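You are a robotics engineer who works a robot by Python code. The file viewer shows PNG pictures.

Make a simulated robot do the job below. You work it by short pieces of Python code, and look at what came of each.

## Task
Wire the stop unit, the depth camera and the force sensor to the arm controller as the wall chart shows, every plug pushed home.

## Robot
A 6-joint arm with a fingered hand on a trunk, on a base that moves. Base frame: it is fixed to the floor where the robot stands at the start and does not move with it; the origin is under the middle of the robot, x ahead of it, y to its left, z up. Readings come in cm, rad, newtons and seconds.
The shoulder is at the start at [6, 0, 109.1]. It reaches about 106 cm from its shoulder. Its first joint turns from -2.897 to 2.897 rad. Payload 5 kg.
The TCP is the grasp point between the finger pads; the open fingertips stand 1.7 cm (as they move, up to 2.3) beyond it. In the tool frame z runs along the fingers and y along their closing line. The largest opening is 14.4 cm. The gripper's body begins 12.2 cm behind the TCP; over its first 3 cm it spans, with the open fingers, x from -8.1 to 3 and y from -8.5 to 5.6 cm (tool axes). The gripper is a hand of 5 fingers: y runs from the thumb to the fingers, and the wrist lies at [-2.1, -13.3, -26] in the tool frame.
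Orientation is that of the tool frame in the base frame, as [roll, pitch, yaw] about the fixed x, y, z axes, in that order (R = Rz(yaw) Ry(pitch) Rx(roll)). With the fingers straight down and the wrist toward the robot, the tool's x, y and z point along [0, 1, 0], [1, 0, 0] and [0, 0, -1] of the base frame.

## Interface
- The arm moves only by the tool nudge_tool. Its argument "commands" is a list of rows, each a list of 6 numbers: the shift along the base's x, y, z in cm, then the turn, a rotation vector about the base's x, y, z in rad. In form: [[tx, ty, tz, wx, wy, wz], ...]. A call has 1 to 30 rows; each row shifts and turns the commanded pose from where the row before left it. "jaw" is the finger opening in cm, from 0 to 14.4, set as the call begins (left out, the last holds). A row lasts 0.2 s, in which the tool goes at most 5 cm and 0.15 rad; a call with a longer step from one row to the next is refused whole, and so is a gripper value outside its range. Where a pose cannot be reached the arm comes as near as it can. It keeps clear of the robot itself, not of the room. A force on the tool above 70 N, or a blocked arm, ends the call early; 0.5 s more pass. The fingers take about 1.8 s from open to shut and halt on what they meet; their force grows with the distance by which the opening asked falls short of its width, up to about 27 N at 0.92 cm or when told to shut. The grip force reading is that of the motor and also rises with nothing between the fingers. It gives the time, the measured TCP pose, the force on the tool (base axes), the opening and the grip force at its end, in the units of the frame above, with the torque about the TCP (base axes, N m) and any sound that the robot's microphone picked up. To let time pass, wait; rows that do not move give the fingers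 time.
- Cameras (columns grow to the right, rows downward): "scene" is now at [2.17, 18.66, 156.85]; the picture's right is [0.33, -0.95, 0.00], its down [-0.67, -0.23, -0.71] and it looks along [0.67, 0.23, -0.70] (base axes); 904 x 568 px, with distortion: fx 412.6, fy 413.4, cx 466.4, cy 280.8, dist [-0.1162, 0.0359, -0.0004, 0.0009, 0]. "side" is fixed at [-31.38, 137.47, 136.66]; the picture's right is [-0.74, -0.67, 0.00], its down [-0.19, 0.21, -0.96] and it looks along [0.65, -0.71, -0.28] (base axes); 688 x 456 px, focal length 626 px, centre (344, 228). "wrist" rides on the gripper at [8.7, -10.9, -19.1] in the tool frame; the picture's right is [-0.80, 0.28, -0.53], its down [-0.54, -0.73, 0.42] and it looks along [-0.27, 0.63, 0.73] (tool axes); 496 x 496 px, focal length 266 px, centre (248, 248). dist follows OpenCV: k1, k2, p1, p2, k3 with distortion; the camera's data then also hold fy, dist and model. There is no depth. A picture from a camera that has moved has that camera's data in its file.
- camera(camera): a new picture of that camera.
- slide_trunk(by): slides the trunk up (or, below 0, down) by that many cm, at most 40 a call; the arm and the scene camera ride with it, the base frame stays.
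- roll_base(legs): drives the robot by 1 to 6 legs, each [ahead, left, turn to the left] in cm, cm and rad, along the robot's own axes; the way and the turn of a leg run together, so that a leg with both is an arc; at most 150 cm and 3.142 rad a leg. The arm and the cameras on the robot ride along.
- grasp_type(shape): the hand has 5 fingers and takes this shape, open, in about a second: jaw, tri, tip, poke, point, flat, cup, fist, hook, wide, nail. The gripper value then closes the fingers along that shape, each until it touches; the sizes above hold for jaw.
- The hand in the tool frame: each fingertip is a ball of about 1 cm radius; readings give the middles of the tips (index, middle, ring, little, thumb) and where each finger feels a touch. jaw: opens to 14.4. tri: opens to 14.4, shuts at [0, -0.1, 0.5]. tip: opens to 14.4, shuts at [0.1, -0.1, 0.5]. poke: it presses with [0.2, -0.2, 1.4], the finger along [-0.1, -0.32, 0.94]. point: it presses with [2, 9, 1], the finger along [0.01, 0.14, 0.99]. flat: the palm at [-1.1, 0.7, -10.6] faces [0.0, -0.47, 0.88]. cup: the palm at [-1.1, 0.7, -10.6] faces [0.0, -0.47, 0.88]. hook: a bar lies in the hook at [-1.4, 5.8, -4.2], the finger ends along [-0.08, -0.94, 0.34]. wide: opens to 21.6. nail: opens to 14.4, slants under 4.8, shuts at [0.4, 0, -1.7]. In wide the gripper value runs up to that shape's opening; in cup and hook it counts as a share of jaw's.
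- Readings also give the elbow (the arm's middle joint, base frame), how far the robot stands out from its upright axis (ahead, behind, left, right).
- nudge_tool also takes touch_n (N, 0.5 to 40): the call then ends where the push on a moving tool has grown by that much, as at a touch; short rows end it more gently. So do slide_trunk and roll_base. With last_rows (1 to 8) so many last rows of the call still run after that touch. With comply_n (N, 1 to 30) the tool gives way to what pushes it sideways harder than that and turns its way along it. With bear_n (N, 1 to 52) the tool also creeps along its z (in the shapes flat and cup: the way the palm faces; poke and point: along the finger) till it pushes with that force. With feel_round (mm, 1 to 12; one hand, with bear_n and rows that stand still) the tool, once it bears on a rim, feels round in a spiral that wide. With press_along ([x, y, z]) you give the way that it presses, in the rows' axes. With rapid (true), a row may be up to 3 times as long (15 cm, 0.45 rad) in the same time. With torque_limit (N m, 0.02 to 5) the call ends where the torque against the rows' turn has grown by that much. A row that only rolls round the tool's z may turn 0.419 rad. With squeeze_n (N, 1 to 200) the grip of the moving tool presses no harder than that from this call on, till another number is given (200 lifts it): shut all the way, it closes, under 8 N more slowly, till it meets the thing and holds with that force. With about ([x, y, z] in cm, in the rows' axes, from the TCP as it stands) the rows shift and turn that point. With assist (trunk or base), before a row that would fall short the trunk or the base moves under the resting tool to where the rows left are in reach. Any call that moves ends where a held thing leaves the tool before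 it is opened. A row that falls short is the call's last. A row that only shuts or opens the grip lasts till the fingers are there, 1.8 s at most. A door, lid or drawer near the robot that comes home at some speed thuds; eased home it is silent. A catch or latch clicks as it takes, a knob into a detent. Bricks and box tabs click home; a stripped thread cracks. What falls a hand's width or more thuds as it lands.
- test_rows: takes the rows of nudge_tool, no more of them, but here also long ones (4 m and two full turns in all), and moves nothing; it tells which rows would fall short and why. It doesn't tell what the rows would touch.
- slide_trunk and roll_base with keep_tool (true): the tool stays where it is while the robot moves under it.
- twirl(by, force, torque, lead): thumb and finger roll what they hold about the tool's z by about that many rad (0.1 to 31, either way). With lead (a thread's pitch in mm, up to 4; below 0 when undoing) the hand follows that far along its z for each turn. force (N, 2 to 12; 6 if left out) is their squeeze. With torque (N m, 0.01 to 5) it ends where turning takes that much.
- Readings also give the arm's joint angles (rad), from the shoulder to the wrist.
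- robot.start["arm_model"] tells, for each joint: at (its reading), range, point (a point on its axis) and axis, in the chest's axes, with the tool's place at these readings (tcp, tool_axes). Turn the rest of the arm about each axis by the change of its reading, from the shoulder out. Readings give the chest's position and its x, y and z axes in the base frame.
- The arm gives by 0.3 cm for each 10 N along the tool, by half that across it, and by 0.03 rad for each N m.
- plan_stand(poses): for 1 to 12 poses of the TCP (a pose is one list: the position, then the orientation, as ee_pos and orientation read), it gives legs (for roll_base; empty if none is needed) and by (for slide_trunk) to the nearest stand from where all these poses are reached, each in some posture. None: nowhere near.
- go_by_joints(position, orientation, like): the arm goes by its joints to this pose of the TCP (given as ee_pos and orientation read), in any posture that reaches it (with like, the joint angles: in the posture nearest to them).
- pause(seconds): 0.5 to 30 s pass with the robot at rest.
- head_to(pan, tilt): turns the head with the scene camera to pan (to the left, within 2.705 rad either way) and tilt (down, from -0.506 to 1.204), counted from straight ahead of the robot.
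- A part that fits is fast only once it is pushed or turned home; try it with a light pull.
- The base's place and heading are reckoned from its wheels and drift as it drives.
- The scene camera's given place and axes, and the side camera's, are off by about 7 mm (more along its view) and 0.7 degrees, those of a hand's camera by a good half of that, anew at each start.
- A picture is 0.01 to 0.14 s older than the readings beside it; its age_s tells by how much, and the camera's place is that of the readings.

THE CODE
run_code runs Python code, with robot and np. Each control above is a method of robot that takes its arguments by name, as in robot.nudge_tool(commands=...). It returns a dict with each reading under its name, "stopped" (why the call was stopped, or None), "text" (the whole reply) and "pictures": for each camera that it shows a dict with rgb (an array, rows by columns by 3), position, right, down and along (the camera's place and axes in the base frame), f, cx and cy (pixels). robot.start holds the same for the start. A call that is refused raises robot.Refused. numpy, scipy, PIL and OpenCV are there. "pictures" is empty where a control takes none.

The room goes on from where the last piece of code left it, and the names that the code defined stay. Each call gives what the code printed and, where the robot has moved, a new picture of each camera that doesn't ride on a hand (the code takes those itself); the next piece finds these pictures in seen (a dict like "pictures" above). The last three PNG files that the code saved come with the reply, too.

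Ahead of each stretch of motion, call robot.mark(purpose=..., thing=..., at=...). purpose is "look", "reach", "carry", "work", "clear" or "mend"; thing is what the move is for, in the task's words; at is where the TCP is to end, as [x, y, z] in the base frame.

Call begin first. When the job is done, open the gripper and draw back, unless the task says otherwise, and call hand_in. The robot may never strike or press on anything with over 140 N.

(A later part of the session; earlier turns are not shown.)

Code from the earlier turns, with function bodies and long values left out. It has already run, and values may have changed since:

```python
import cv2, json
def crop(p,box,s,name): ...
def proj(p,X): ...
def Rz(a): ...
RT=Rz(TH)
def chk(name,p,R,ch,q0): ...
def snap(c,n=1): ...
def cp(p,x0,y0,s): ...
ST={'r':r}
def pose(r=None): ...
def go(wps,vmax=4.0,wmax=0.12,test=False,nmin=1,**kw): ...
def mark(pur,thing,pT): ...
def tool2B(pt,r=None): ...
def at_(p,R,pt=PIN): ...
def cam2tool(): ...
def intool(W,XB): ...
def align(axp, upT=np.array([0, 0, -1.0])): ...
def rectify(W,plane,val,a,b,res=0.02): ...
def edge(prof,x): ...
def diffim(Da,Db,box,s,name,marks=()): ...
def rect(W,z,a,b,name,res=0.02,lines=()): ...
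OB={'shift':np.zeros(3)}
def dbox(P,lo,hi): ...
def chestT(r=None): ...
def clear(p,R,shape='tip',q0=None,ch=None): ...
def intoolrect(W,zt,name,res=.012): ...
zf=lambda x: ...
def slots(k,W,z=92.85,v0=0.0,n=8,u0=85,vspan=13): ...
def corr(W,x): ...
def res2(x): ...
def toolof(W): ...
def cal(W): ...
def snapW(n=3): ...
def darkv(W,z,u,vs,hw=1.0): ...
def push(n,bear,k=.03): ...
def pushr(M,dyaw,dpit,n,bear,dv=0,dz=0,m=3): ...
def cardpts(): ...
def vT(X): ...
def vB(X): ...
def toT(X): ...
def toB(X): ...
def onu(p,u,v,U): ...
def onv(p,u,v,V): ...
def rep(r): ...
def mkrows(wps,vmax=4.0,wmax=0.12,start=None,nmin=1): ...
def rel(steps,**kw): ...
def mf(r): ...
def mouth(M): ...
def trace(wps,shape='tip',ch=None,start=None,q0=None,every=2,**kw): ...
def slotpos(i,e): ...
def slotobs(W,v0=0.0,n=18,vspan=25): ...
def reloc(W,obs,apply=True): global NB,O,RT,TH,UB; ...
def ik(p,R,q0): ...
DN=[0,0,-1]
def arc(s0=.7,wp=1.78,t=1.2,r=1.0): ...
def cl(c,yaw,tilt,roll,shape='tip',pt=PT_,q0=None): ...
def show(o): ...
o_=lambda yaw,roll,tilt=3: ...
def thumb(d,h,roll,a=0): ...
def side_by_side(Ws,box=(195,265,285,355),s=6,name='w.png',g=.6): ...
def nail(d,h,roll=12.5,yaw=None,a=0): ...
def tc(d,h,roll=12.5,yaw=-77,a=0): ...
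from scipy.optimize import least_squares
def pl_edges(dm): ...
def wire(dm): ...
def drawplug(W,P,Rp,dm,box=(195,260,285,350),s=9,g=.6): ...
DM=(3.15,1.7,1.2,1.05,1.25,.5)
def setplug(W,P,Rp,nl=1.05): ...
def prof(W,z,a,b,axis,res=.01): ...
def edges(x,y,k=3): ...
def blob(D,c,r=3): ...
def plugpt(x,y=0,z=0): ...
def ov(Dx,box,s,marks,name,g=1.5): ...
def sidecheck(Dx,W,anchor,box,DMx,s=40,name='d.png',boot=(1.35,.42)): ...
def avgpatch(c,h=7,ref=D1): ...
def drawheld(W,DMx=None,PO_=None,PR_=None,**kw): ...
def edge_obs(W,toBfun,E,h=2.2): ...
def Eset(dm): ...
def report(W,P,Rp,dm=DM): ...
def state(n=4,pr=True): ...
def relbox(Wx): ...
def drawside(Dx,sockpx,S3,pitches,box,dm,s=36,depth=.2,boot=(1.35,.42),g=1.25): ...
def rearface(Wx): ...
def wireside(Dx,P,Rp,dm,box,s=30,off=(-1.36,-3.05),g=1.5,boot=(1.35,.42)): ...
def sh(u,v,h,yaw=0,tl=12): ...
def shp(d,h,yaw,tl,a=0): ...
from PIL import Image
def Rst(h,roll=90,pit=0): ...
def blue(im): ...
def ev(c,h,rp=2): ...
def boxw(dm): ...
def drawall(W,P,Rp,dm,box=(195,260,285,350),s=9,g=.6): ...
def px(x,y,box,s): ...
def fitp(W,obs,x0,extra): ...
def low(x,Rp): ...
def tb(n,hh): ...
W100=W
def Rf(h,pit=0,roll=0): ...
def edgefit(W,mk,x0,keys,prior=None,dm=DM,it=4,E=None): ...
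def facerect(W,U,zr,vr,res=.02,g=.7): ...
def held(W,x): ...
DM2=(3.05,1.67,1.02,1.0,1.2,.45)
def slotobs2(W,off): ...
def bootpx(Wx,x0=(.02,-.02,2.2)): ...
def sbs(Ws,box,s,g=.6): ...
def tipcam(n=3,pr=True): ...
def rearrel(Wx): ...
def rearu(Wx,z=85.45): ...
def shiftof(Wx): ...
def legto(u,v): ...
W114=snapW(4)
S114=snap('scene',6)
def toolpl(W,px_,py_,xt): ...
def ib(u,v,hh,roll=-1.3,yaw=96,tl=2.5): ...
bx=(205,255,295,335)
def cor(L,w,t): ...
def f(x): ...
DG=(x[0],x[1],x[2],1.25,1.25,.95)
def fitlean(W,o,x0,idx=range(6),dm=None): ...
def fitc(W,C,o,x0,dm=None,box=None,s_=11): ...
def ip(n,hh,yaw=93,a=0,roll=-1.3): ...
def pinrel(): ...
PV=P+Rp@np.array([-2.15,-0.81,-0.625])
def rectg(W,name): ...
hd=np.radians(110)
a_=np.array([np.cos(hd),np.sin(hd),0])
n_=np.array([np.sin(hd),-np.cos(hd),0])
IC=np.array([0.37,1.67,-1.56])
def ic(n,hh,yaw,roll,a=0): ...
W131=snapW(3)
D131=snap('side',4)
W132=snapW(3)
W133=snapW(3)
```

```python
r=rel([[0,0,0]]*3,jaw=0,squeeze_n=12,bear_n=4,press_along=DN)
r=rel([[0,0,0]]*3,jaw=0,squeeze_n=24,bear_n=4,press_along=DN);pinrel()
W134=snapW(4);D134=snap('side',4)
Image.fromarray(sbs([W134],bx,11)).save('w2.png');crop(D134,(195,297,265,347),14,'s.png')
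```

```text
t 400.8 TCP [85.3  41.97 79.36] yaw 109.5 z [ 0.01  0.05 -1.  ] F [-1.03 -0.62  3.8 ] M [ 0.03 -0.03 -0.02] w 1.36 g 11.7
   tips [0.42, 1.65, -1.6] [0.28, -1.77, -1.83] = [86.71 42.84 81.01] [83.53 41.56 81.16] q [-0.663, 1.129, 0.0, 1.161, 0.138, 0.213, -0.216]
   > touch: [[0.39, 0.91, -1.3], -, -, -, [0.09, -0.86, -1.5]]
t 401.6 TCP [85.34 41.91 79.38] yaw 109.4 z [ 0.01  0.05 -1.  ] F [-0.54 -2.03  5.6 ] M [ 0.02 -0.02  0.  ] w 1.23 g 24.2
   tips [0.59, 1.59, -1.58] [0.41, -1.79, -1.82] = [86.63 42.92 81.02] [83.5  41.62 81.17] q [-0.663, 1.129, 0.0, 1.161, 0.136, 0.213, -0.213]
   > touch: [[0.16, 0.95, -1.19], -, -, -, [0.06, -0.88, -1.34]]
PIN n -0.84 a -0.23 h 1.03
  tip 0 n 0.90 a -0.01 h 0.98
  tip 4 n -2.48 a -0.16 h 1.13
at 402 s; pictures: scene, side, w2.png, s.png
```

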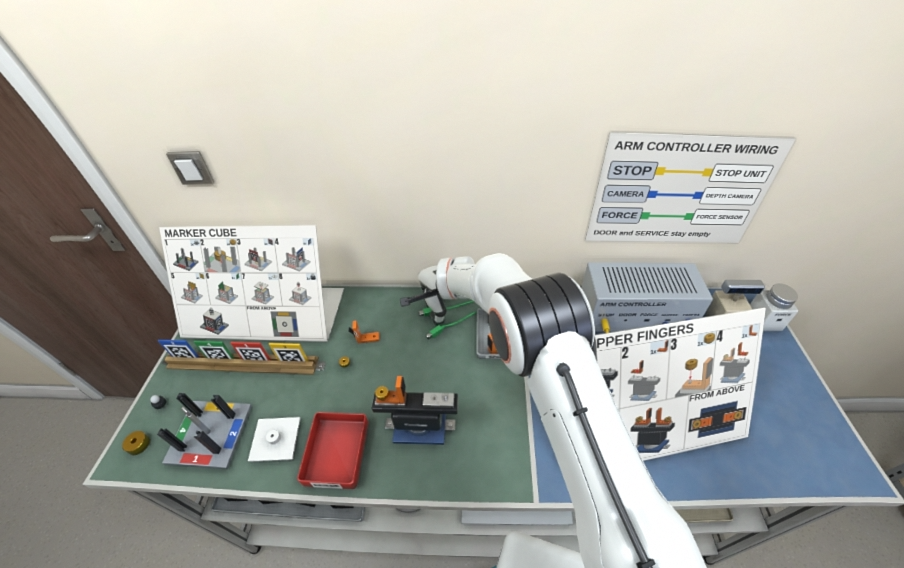

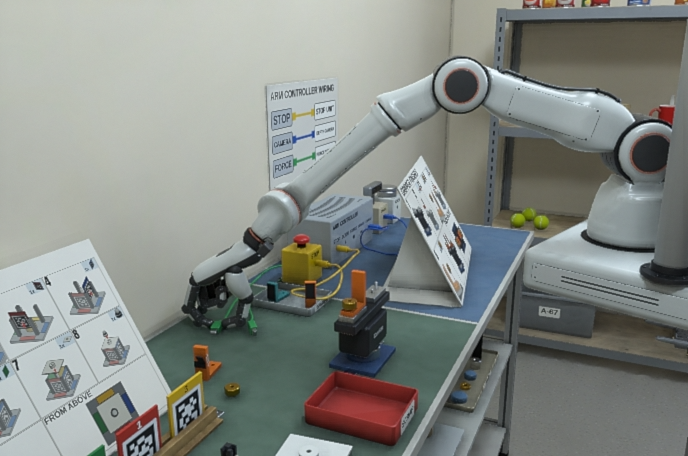

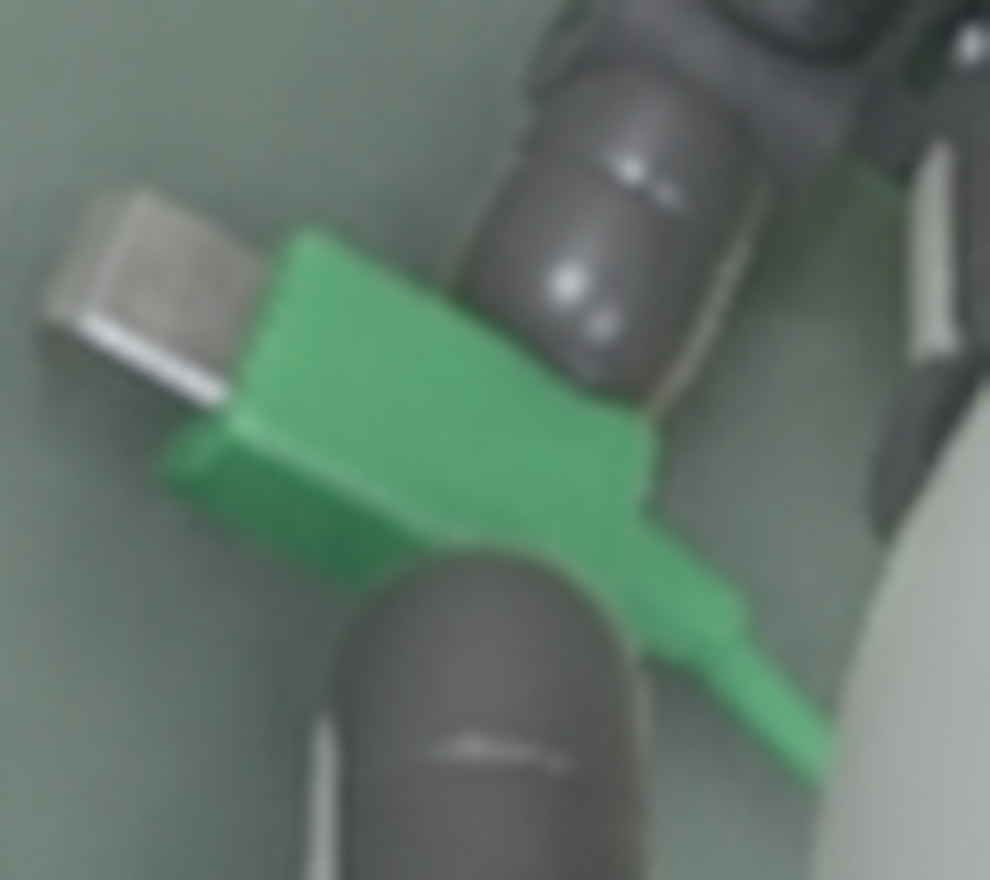

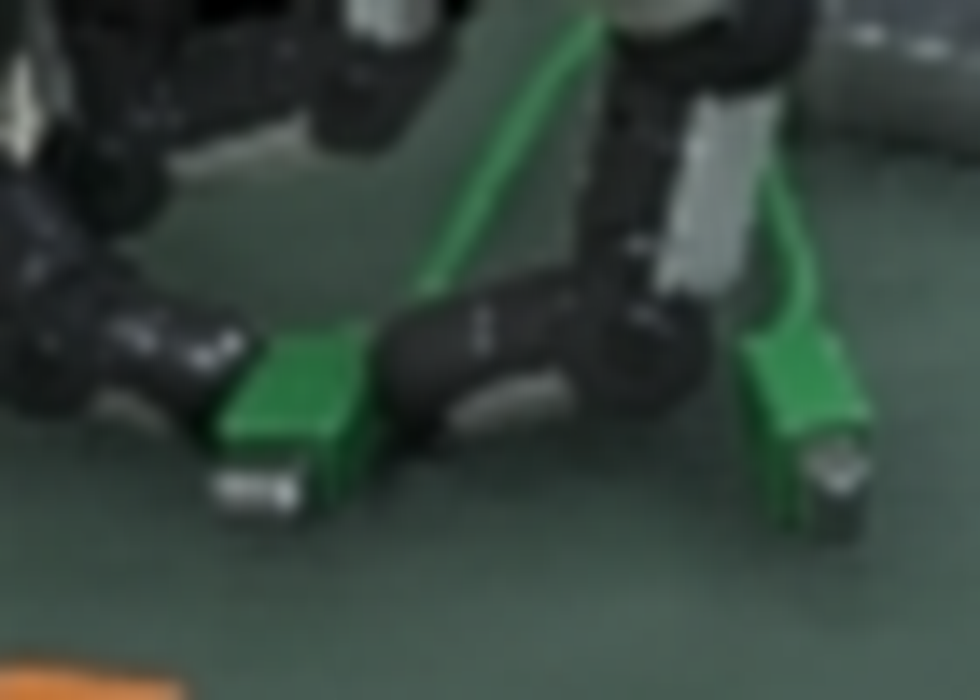

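```python
P,Rp=fitc(W134,[(0,-1,1),(0,1,1),(0,1,-1),(-1,-1,1)],[(302,218),(222,420),(152,470),(668,425)],[84.3,44.5,107,0])
POg,PRg=setplug(W134,P,Rp);print(POg,PRg, POg+PRg@[-2.15,0,0])
a=drawall(W134,P,Rp,DG,bx,8);b=sbs([W100],bx,8)
Image.fromarray(np.concatenate([a,b],1)).save('w2.png')
crop(W114,(0,0,496,496),2,'w.png')
crop(S114,(300,230,820,420),3,'s.png')
print(OB)
```

```text
[ 84.31  44.37 111.58  -4.98] [-0.3  0.3  0.2 -0.1 -0.1 -0.3  0.1  0. ]
[ 2.87 -0.13 -1.27] [[ 1.   -0.04  0.04]
 [-0.04 -1.   -0.07]
 [ 0.04  0.07 -1.  ]] [ 0.72 -0.05 -1.36]
{'shift': array([0., 0., 0.])}
at 402 s; pictures: w2.png, w.png, s.png
```

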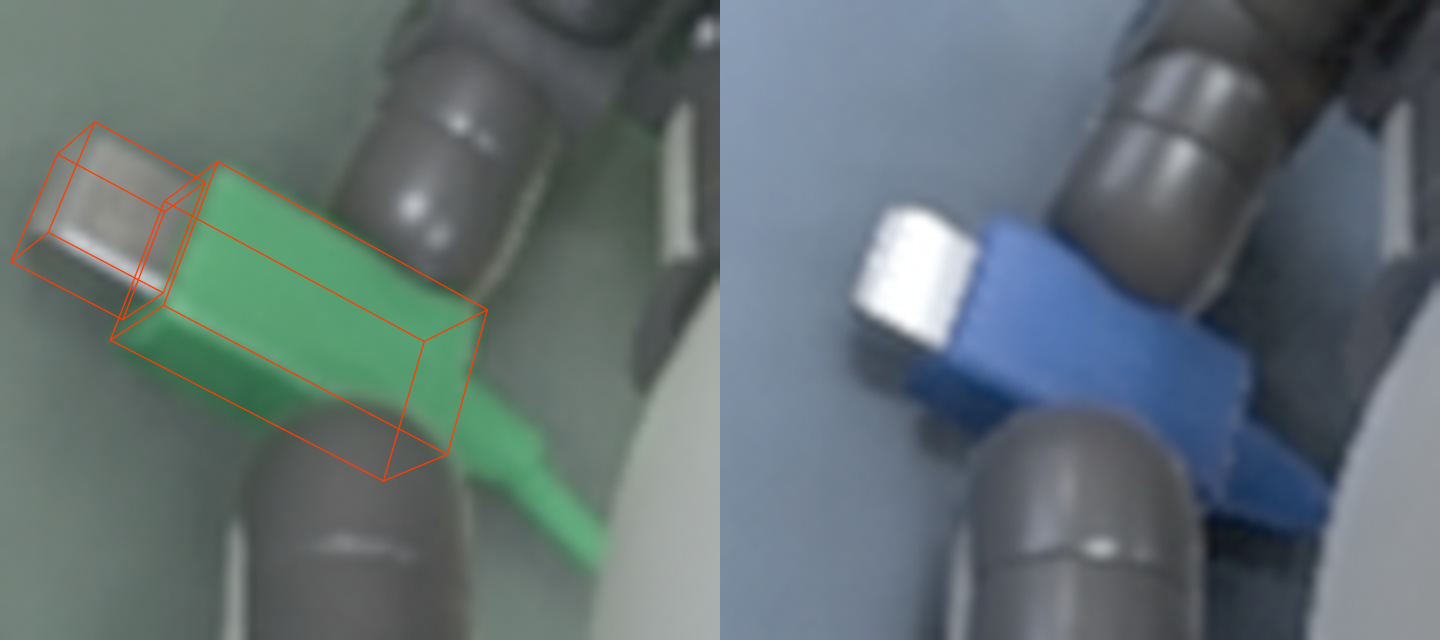

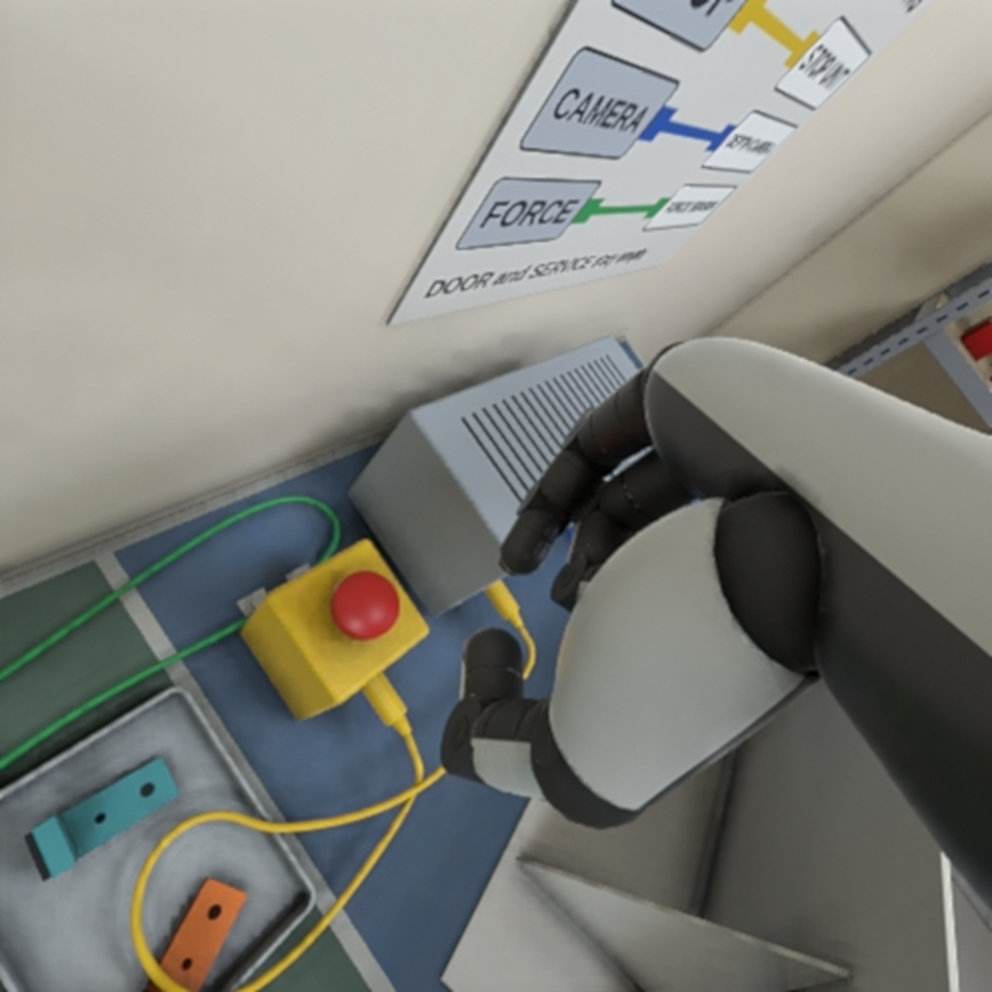

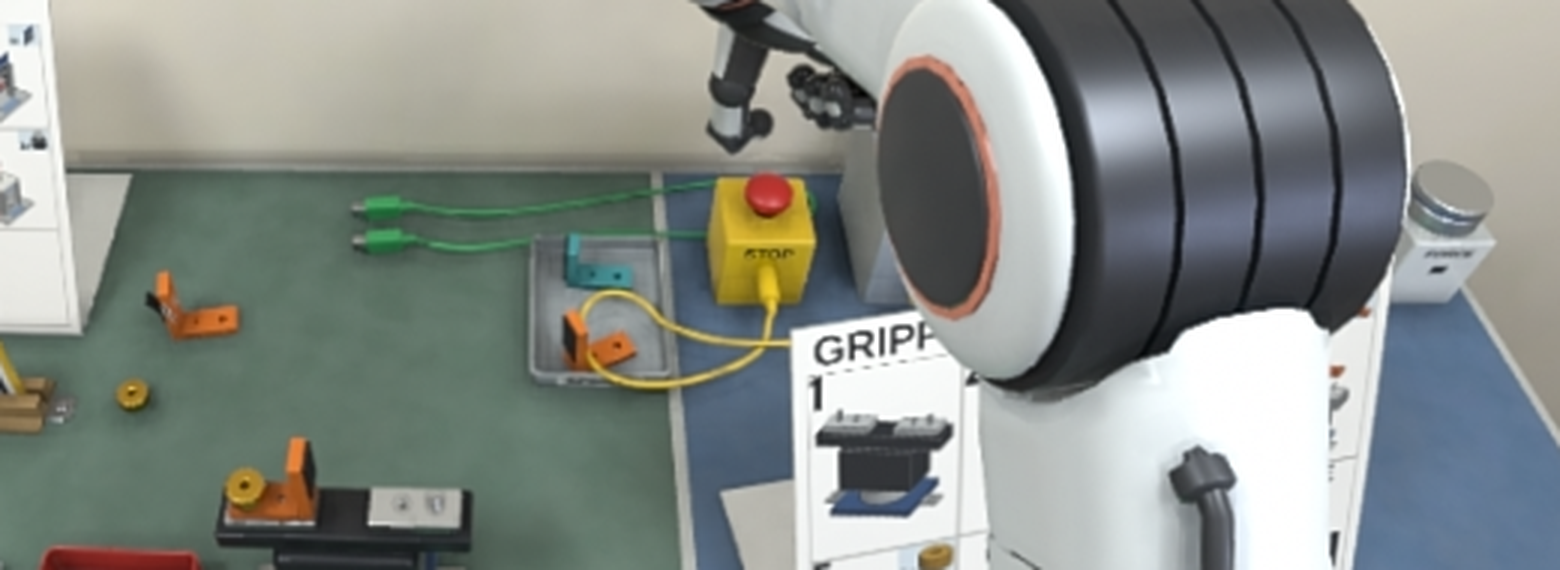

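```python
P,Rp=np.array([84.31,44.37,80.04+.625]),Rf(111.2,0,0)
POg,PRg=setplug(W134,P,Rp);PO,PR=POg,PRg;TIP=PO+PR@[1.25,0,0];print(TIP)
p0,Rs=pose()
wpA=[(p0+[0,0,2.5],Rs),([85,39,90],o_(107,1,2.5)),([84.5,30,104],o_(103,4,2.5)),([84,17,111],o_(92,5,2.5))]
Rin=Rz(np.radians(2))@PR.T
wpB=[([82,4,112],o_(62,4,2.5)),([77,-6,107],o_(25,0,2.5)),([72.8,-11.5,96],Rin),at_([76.3,-12.66,85.3],Rin,TIP)]
q=trace(wpA,'nail',vmax=3,every=2)
q=trace(wpB,'nail',vmax=3,every=2,start=wpA[-1],q0=q)
print(at_([78.3+1.25,-12.66,84.95],PR.T,TIP)[0], show(clear(*at_([78.3+1.25,-12.66,84.95],PR.T,TIP),'nail',q)))
go(wpA+wpB,vmax=4.5,test=True) if len(mkrows(wpA+wpB,4.5))<=30 else print(len(mkrows(wpA+wpB,4.5)))
```

```text
[ 4.12 -0.17 -1.14]
0 [85.3 41.9 80.4] [-0.67  1.11  0.    1.16  0.1   0.23 -0.19] err 0.0 card 13.8 29 box 18.7 5 wall 2.7
2 [85.2 41.2 85.3] [-0.66  1.02  0.    1.2   0.02  0.31 -0.13] err 0.0 card 16.0 28 box 20.0 14 wall 2.7
4 [85.  38.8 90.4] [-0.63  0.92  0.    1.24 -0.03  0.42 -0.14] err 0.0 card 18.2 27 box 19.7 14 wall 2.9
6 [84.8 36.3 95.5] [-0.6   0.83  0.    1.26 -0.06  0.52 -0.17] err 0.0 card 20.6 26 box 20.1 14 wall 3.1
8 [ 84.7  33.2 100.3] [-0.56  0.75  0.    1.26 -0.08  0.63 -0.22] err 0.0 card 23.3 25 box 20.8 11 wall 3.3
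10 [ 84.5  29.7 104.2] [-0.51  0.69  0.    1.25 -0.1   0.73 -0.26] err 0.0 card 25.6 2 box 20.7 19 wall 3.5
12 [ 84.3  25.4 107.3] [-0.46  0.64  0.    1.26 -0.14  0.79 -0.24] err 0.0 card 24.0 19 box 20.7 19 wall 3.6
14 [ 84.1  20.4 109.8] [-0.4   0.59  0.    1.26 -0.16  0.84 -0.24] err 0.0 card 23.1 19 box 21.0 19 wall 3.6
16 [ 84.  17. 111.] [-0.35  0.58  0.    1.26 -0.17  0.87 -0.25] err 0.0 card 22.7 19 box 21.3 19 wall 3.7
0 [ 83.9  15.9 111.2] [-0.34  0.57  0.    1.27 -0.19  0.86 -0.21] err 0.0 card 22.5 19 box 21.3 21 wall 3.7
2 [ 83.3  10.3 111.9] [-0.29  0.53  0.    1.32 -0.31  0.85  0.01] err 0.0 card 21.4 19 box 21.6 21 wall 4.4
4 [ 82.3   5.1 112. ] [-0.25  0.5   0.    1.36 -0.46  0.86  0.27] err 0.0 card 20.2 19 box 20.4 21 wall 5.7
6 [ 80.9   1.  111.5] [-0.23  0.48  0.    1.41 -0.63  0.88  0.56] err 0.0 card 18.7 19 box 19.8 21 wall 7.7
8 [ 79.1  -2.6 109.8] [-0.21  0.47  0.    1.47 -0.81  0.92  0.86] err 0.0 card 16.6 19 box 18.2 19 wall 10.4
10 [ 77.2  -5.6 107.3] [-0.21  0.49  0.    1.52 -0.96  0.99  1.13] err 0.0 card 12.2 11 box 15.8 19 wall 13.3
12 [ 75.2  -8.5 103.7] [-0.19  0.53  0.    1.55 -1.05  1.05  1.34] err 0.0 card 7.3 11 box 12.4 21 wall 13.5
14 [ 73.2 -10.9  98.4] [-0.17  0.61  0.    1.56 -1.12  1.09  1.55] err 0.0 card 3.4 11 box 8.1 21 wall 13.2
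16 [ 72.6 -12.   93.1] [-0.16  0.71  0.    1.55 -1.15  1.08  1.68] err 0.0 card 2.7 7 box 4.7 19 wall 12.9
18 [ 72.3 -12.7  87.5] [-0.15  0.8   0.    1.55 -1.19  1.    1.79] err 0.0 card 3.1 11 box 3.5 20 wall 13.2
20 [ 72.2 -12.9  84. ] [-0.14  0.87  0.    1.54 -1.22  0.96  1.86] err 0.0 card 2.0 11 box 3.3 17 wall 13.2
[ 75.48 -12.72  83.63] ([-0.16, 0.96, 0.0, 1.37, -1.17, 1.05, 1.78], 0.0, 4.9, 11, 0.0, 17, 9.6)
28 every row is in reach
fingertips at the last pose, as now bent (base frame): [[73.4, 8.6, 85.5], [70.8, 9.9, 92.0], [68.4, 9.4, 92.9], [66.8, 9.1, 93.5], [72.2, 11.8, 85.6]]
at 402 s; pictures: scene, side
```

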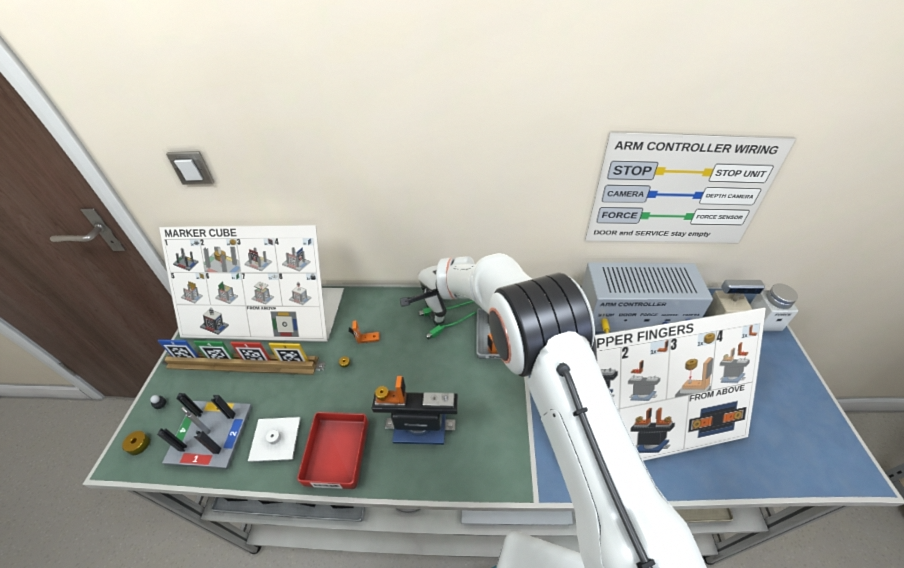

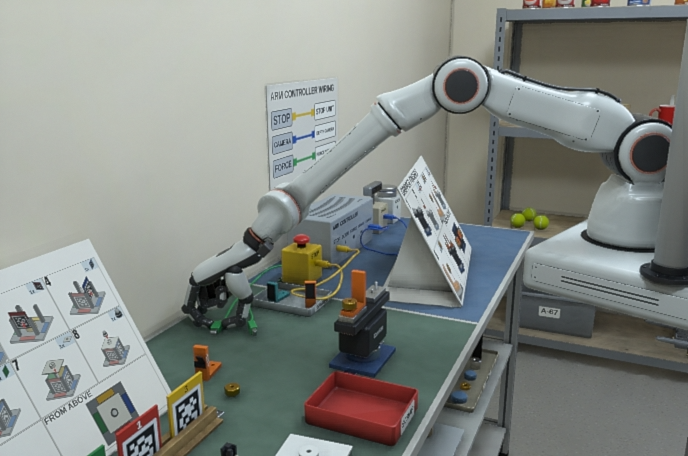

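```python
mark('carry','green plug to the FORCE socket',[73.1,-12.7,84])
r=go(wpA,vmax=3,wmax=.1)
W135=snapW(3)
crop(W135,(0,0,496,496),2,'w.png');Image.fromarray(sbs([W134,W135],bx,8)).save('w2.png')
```

```text
t 405.6 TCP [ 83.84  17.06 110.8 ] yaw 92.3 z [-0.09  0.04 -0.99] F [ 0.45 -0.25  0.5 ] M [-0.    0.03  0.  ] w 1.15 g 24.0
   tips [0.59, 1.59, -1.58] [0.23, -1.6, -1.75] = [ 85.54  17.65 112.26] [ 82.39  17.14 112.69] q [-0.346, 0.574, 0.0, 1.269, -0.152, 0.86, -0.271]
   > touch: [[0.34, 0.93, -1.27], -, -, -, [0.06, -0.85, -1.31]]
at 406 s; pictures: scene, side, w.png, w2.png
```

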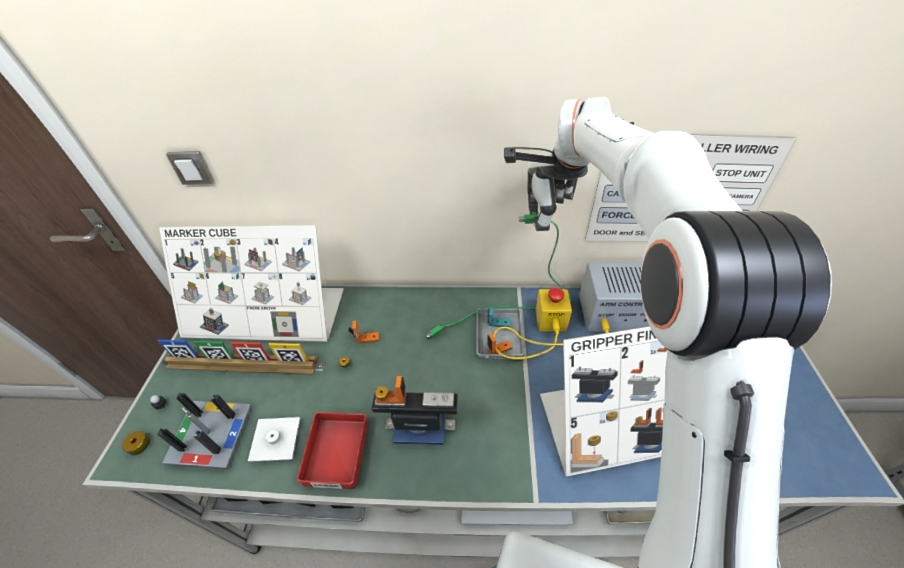

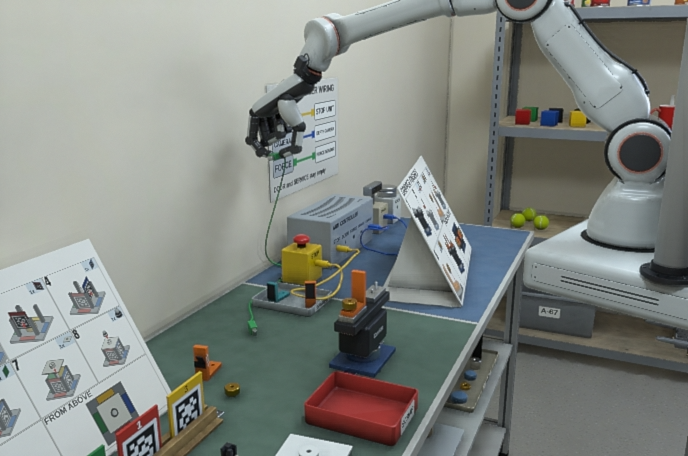

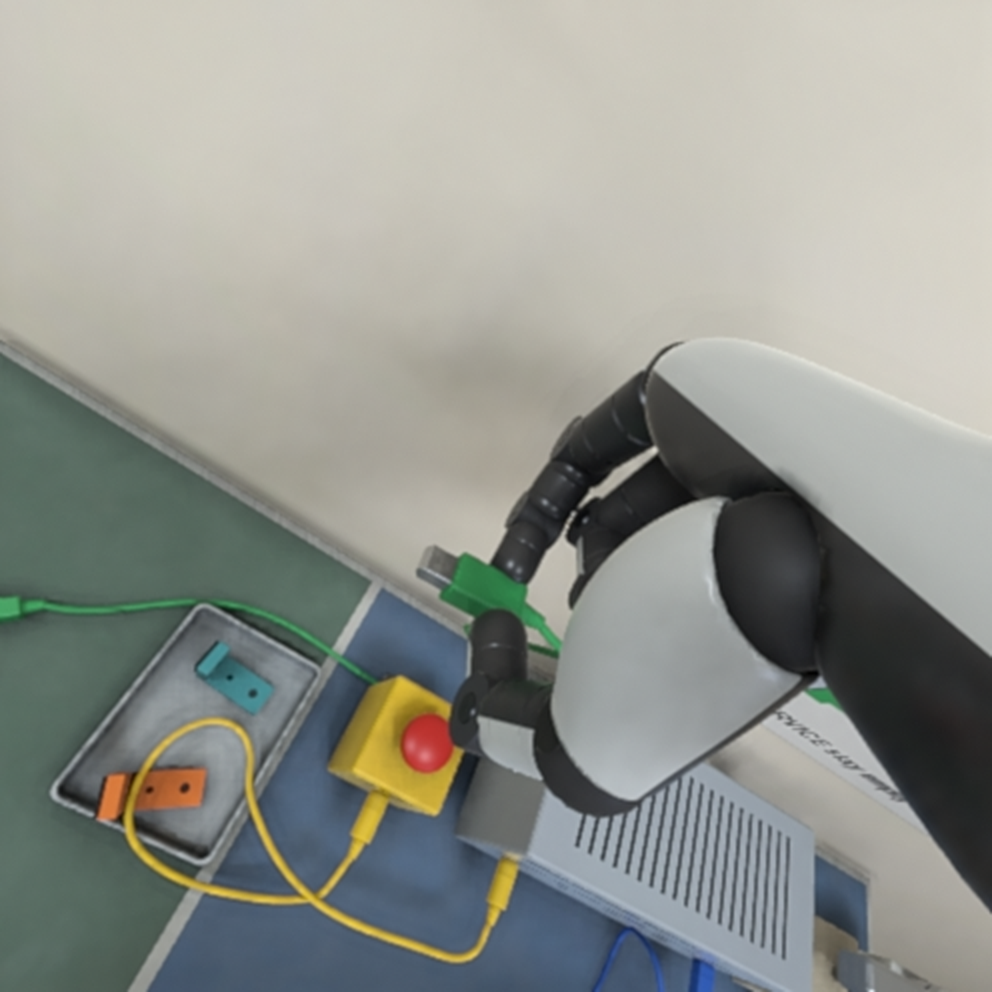

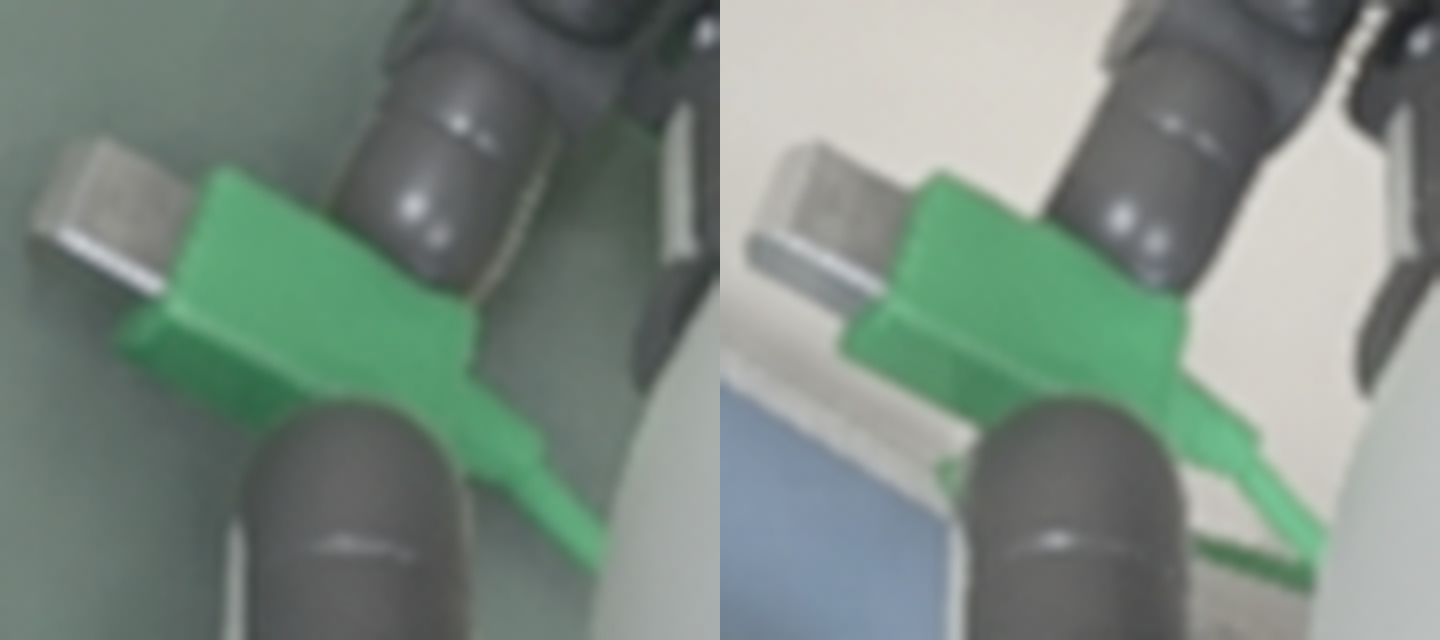

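```python
import warnings
with warnings.catch_warnings():
    warnings.simplefilter('ignore');ob=slotobs(W135,v0=0.0,n=19)
print([(i,e) for i,e,_ in ob])
im=W135['rgb'].copy();im=cv2.resize(im,None,fx=4,fy=4,interpolation=cv2.INTER_CUBIC)
for i,e,uv in ob: cv2.circle(im,tuple(((uv+.5)*4).astype(int)),3,(255,0,0),-1)
for i in range(19):
    for e in (0,1): cv2.circle(im,tuple(((proj(W135,toB(slotpos(i,e)))+.5)*4).astype(int)),3,(0,255,0),-1)
Image.fromarray(im[1400:1984,850:1800]).save('w.png')
Image.fromarray(sbs([W135],(200,260,290,335),12,g=.8)).save('w2.png')
```

```text
[(0, 0), (0, 1), (1, 0), (1, 1), (2, 0), (2, 1), (3, 0), (3, 1), (4, 0), (4, 1), (5, 0), (5, 1), (6, 0), (6, 1), (7, 0), (7, 1), (8, 0), (8, 1), (9, 0), (9, 1), (10, 0), (10, 1), (11, 0), (11, 1), (12, 0), (12, 1), (13, 0), (13, 1), (14, 0), (14, 1), (15, 0), (15, 1)]
at 406 s; pictures: w.png, w2.png
```

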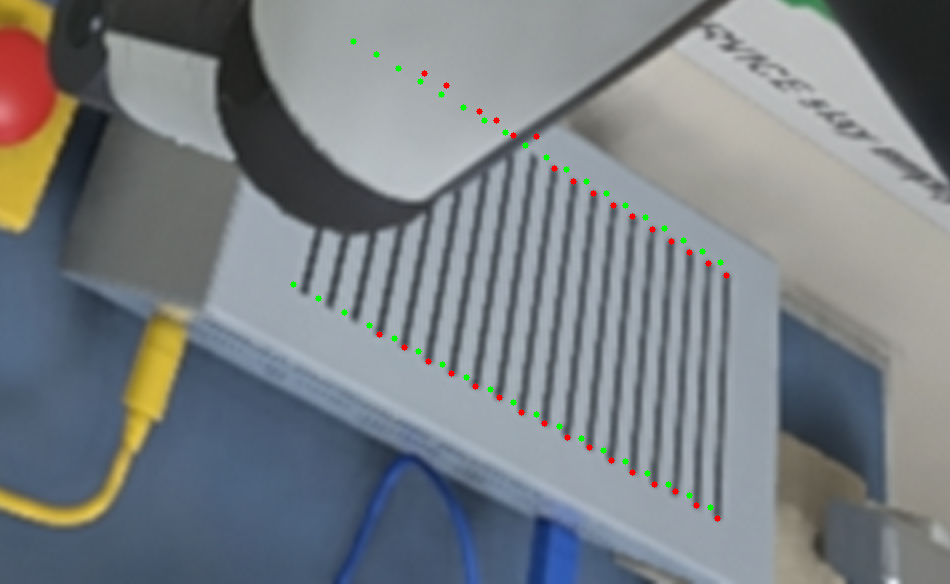

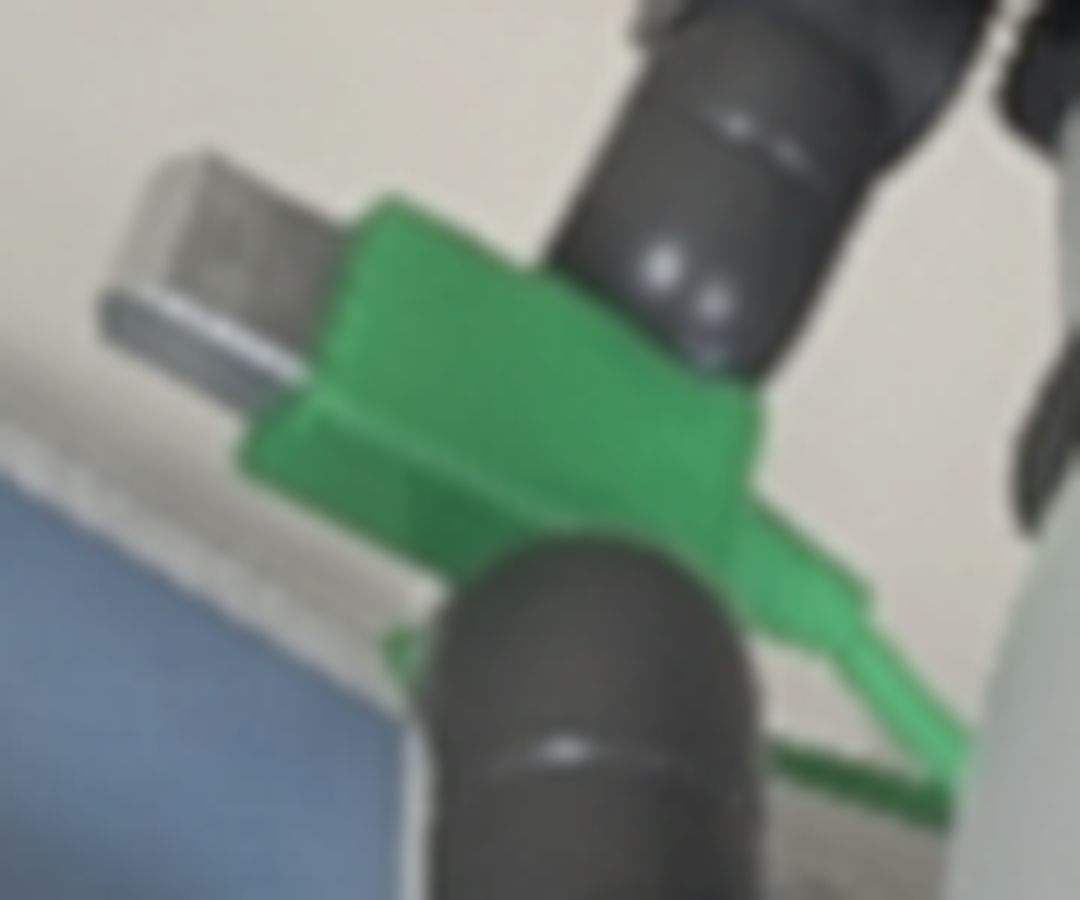

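```python
obs=[(i+3,e,uv) for i,e,uv in ob if e==0 or i>=6]
x=reloc(W135,obs,apply=False)
```

```text
shift [-0.15 -0.61 -0.15] rot deg -0.39 rms 0.26 26
at 406 s; pictures: none, as the robot has not moved
```

```python
def EG(dm):
    L,w,t,nl,nw,nt=dm
    E={'far_f':([-.15,-w/2,t/2],[-1.1,-w/2,t/2]),'far_m':([-1.4,-w/2,t/2],[-2.8,-w/2,t/2]),
       'near_bot':([-.15,w/2,-t/2],[-1.6,w/2,-t/2]),
       'rear':([-L,-w/2+.12,t/2],[-L,-w/2+.5,t/2]),'front':([0,-w/2+.3,t/2],[0,w/2-.25,t/2]),'fvert':([0,w/2,t/2-.4],[0,w/2,-t/2+.15]),
       'nfar':([.15,-nw/2,nt/2],[nl-.4,-nw/2,nt/2]),'nbot':([.3,nw/2,-nt/2],[nl-.35,nw/2,-nt/2])}
    return {k:np.array(v,float) for k,v in E.items()}
def heldg(W,x):
    t,Rb=toolof(W);Rt=RT.T@Rb;pr=PRg@Rf(x[3],x[4],x[5]);po=np.array(x[:3])-pr@[-2.4,0,0]
    return toT(t)+Rt@po,Rt@pr,po,pr
def fitheld(W,x0,dm,ypr=0.0,keys=None,wr=.05,pr=True):
    x=np.array(x0,float);E=EG(dm)
    if keys: E={k:E[k] for k in keys}
    for i in range(4):
        P,Rp=heldg(W,x)[:2];ob=edge_obs(W,lambda X:toB(X@Rp.T+P),E,h=2.0 if i<2 else 1.3)
        def f(y):
            P,Rp=heldg(W,y)[:2];return np.concatenate([((proj(W,toB(X@Rp.T+P))-uv)@nn)/np.sqrt(len(X)/4) for X,uv,nn,off,g in ob.values()]+[[(y[1]-ypr)*5,y[5]*wr,y[4]*.01]])
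        s=least_squares(f,x,loss='soft_l1',f_scale=.3);x=s.x
    P,Rp=heldg(W,x)[:2];ob=edge_obs(W,lambda X:toB(X@Rp.T+P),E,h=1.3)
    if pr: print(x.round(2),' '.join('%s %.2f/%.0f'%(k,o[3].mean(),np.degrees(np.polyfit(np.linspace(0,np.linalg.norm(o[1][-1]-o[1][0]),len(o[3])),o[3],1)[0])) for k,o in ob.items()))
    return x
c0=POg+PRg@[-2.4,0,0];print(c0)
for dm in [DG,(3.23,1.7,1.25,1.35,1.25,.8),(3.2,1.7,1.35,1.35,1.25,.85)]:
    xg=fitheld(W135,list(c0)+[0,0,0],dm,ypr=-.03)
P,Rp,po,pr=heldg(W135,xg)
Image.fromarray(drawall(W135,P,Rp,dm,(200,260,290,335),12,g=.8)).save('w2.png')
```

```text
[ 0.47 -0.05 -1.3 ]
[ 0.43 -0.   -1.14 -2.17  2.75  6.08] far_f -0.43/-1 far_m -0.10/6 near_bot 0.27/0 rear 0.06/1 front 0.23/2 fvert -0.29/-4 nfar -0.89/-0 nbot 0.85/-0
[ 0.4   0.01 -1.12 -3.42  4.76 13.04] far_f -0.26/-1 far_m 0.09/6 near_bot 0.02/-0 rear 0.06/1 front 0.18/4 fvert -0.22/1 nfar -0.26/0 nbot 0.15/0
[ 0.37  0.02 -1.13 -4.6   6.78 20.4 ] far_f -0.20/-1 far_m 0.20/6 near_bot -0.09/-0 rear 0.03/-2 front 0.33/10 fvert -0.37/7 nfar -0.12/1 nbot 0.00/0
at 406 s; pictures: w2.png
```

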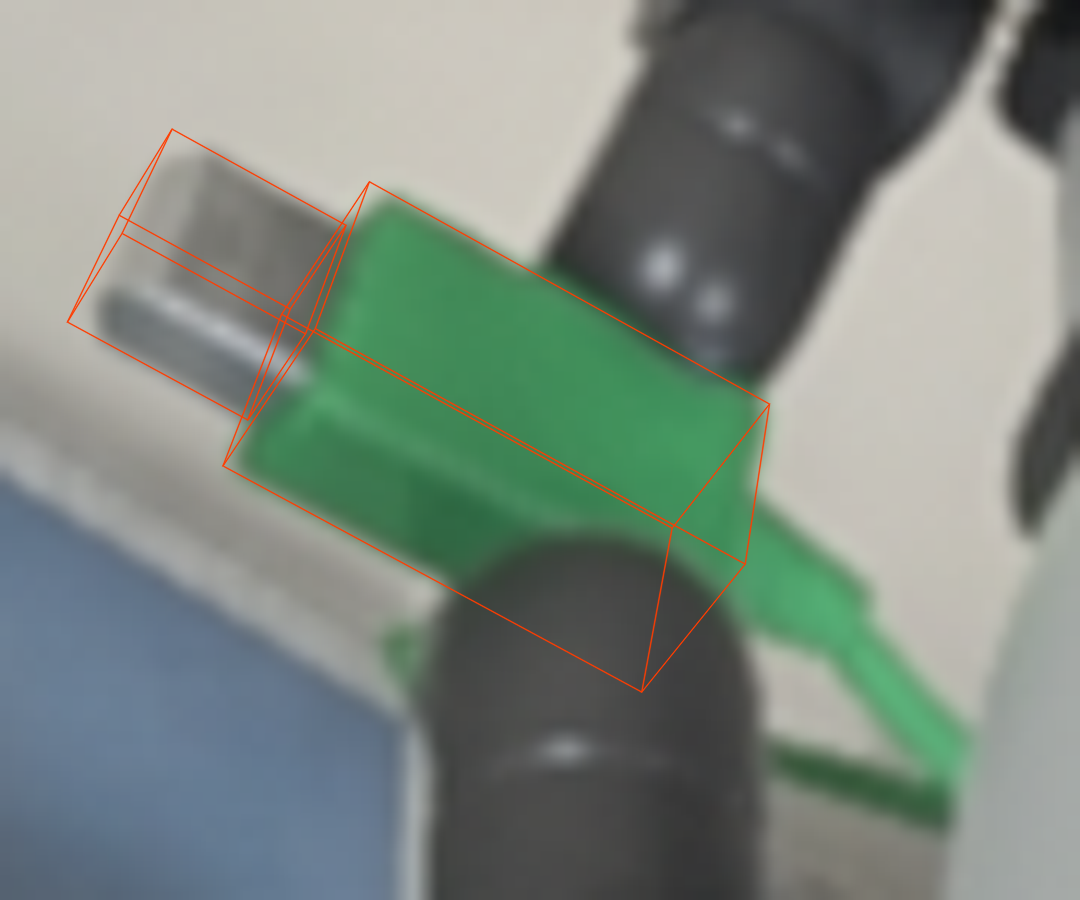

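```python
x=reloc(W135,obs,apply=True);rep(ST['r'])
Rin=Rz(np.radians(6))@PR.T
wpB=[([81,8,111.5],o_(68,4,2.5)),([76.5,1,108],o_(36,1,2.5)),([73.9,-7,102],o_(14,-1,2.5)),([73.0,-12.3,93.5],Rin)]
q=trace(wpB,'nail',vmax=3,every=2)
```

```text
shift [-0.15 -0.61 -0.15] rot deg -0.39 rms 0.26 26
t 405.6 TCP [ 83.78  17.69 110.8 ] yaw 92.7 z [-0.09  0.04 -0.99] F [ 0.45 -0.24  0.5 ] M [-0.    0.03  0.  ] w 1.15 g 24.0
   tips [0.59, 1.59, -1.58] [0.23, -1.6, -1.75] = [ 85.47  18.3  112.26] [ 82.33  17.77 112.69] q [-0.346, 0.574, 0.0, 1.269, -0.152, 0.86, -0.271]
   > touch: [[0.34, 0.93, -1.27], -, -, -, [0.06, -0.85, -1.31]]
0 [ 83.6  16.7 111. ] [-0.34  0.56  0.    1.29 -0.18  0.85 -0.22] err 0.0 card 22.2 19 box 21.2 21 wall 4.1
2 [ 82.3  11.7 111.4] [-0.3   0.5   0.    1.38 -0.3   0.82  0.03] err 0.0 card 20.6 19 box 21.1 21 wall 5.4
4 [ 80.8   7.6 111.5] [-0.27  0.45  0.    1.45 -0.47  0.82  0.32] err 0.0 card 19.0 19 box 20.3 21 wall 7.2
6 [ 79.    4.8 110.6] [-0.28  0.41  0.    1.53 -0.67  0.83  0.66] err 0.0 card 17.1 19 box 19.0 21 wall 9.6
8 [ 77.2   2.3 108.8] [-0.28  0.4   0.    1.59 -0.85  0.89  0.97] err 0.0 card 15.2 19 box 17.2 21 wall 12.2
10 [ 75.6  -1.4 106.5] [-0.26  0.43  0.    1.62 -0.98  0.96  1.2 ] err 0.0 card 11.3 11 box 15.0 21 wall 14.8
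12 [ 74.1  -5.9 103.1] [-0.22  0.49  0.    1.62 -1.07  1.02  1.4 ] err 0.0 card 6.7 11 box 11.9 21 wall 14.9
14 [73.4 -9.4 99. ] [-0.18  0.58  0.    1.61 -1.12  1.03  1.52] err 0.0 card 4.1 11 box 8.4 21 wall 14.1
16 [ 73.  -11.9  94.4] [-0.14  0.67  0.    1.58 -1.15  1.02  1.63] err 0.0 card 2.9 10 box 5.0 21 wall 13.5
17 [ 73.  -12.3  93.5] [-0.14  0.69  0.    1.57 -1.15  1.02  1.65] err 0.0 card 2.9 7 box 4.5 21 wall 13.3
at 406 s; pictures: none, as the robot has not moved
```

```python
r=go(wpB,vmax=3,wmax=.11)
W136=snapW(3);D136=snap('side',4)
crop(W136,(0,0,496,496),2,'w.png');crop(D136,(270,150,430,300),6,'s.png')
```

```text
t 410.1 TCP [ 73.13 -12.3   93.5 ] yaw 4.1 z [ 0.05 -0.02 -1.  ] F [ 0.56 -0.91  0.1 ] M [-0.01 -0.02  0.02] w 1.15 g 24.4
   tips [0.59, 1.59, -1.58] [0.37, -1.71, -1.88] = [ 73.75 -13.81  95.14] [ 73.28 -10.53  95.36] q [-0.14, 0.696, 0.0, 1.562, -1.152, 1.018, 1.649]
   > touch: [[0.21, 0.92, -1.25], -, -, -, [0.15, -0.89, -1.18]]
at 410 s; pictures: scene, side, w.png, s.png
```

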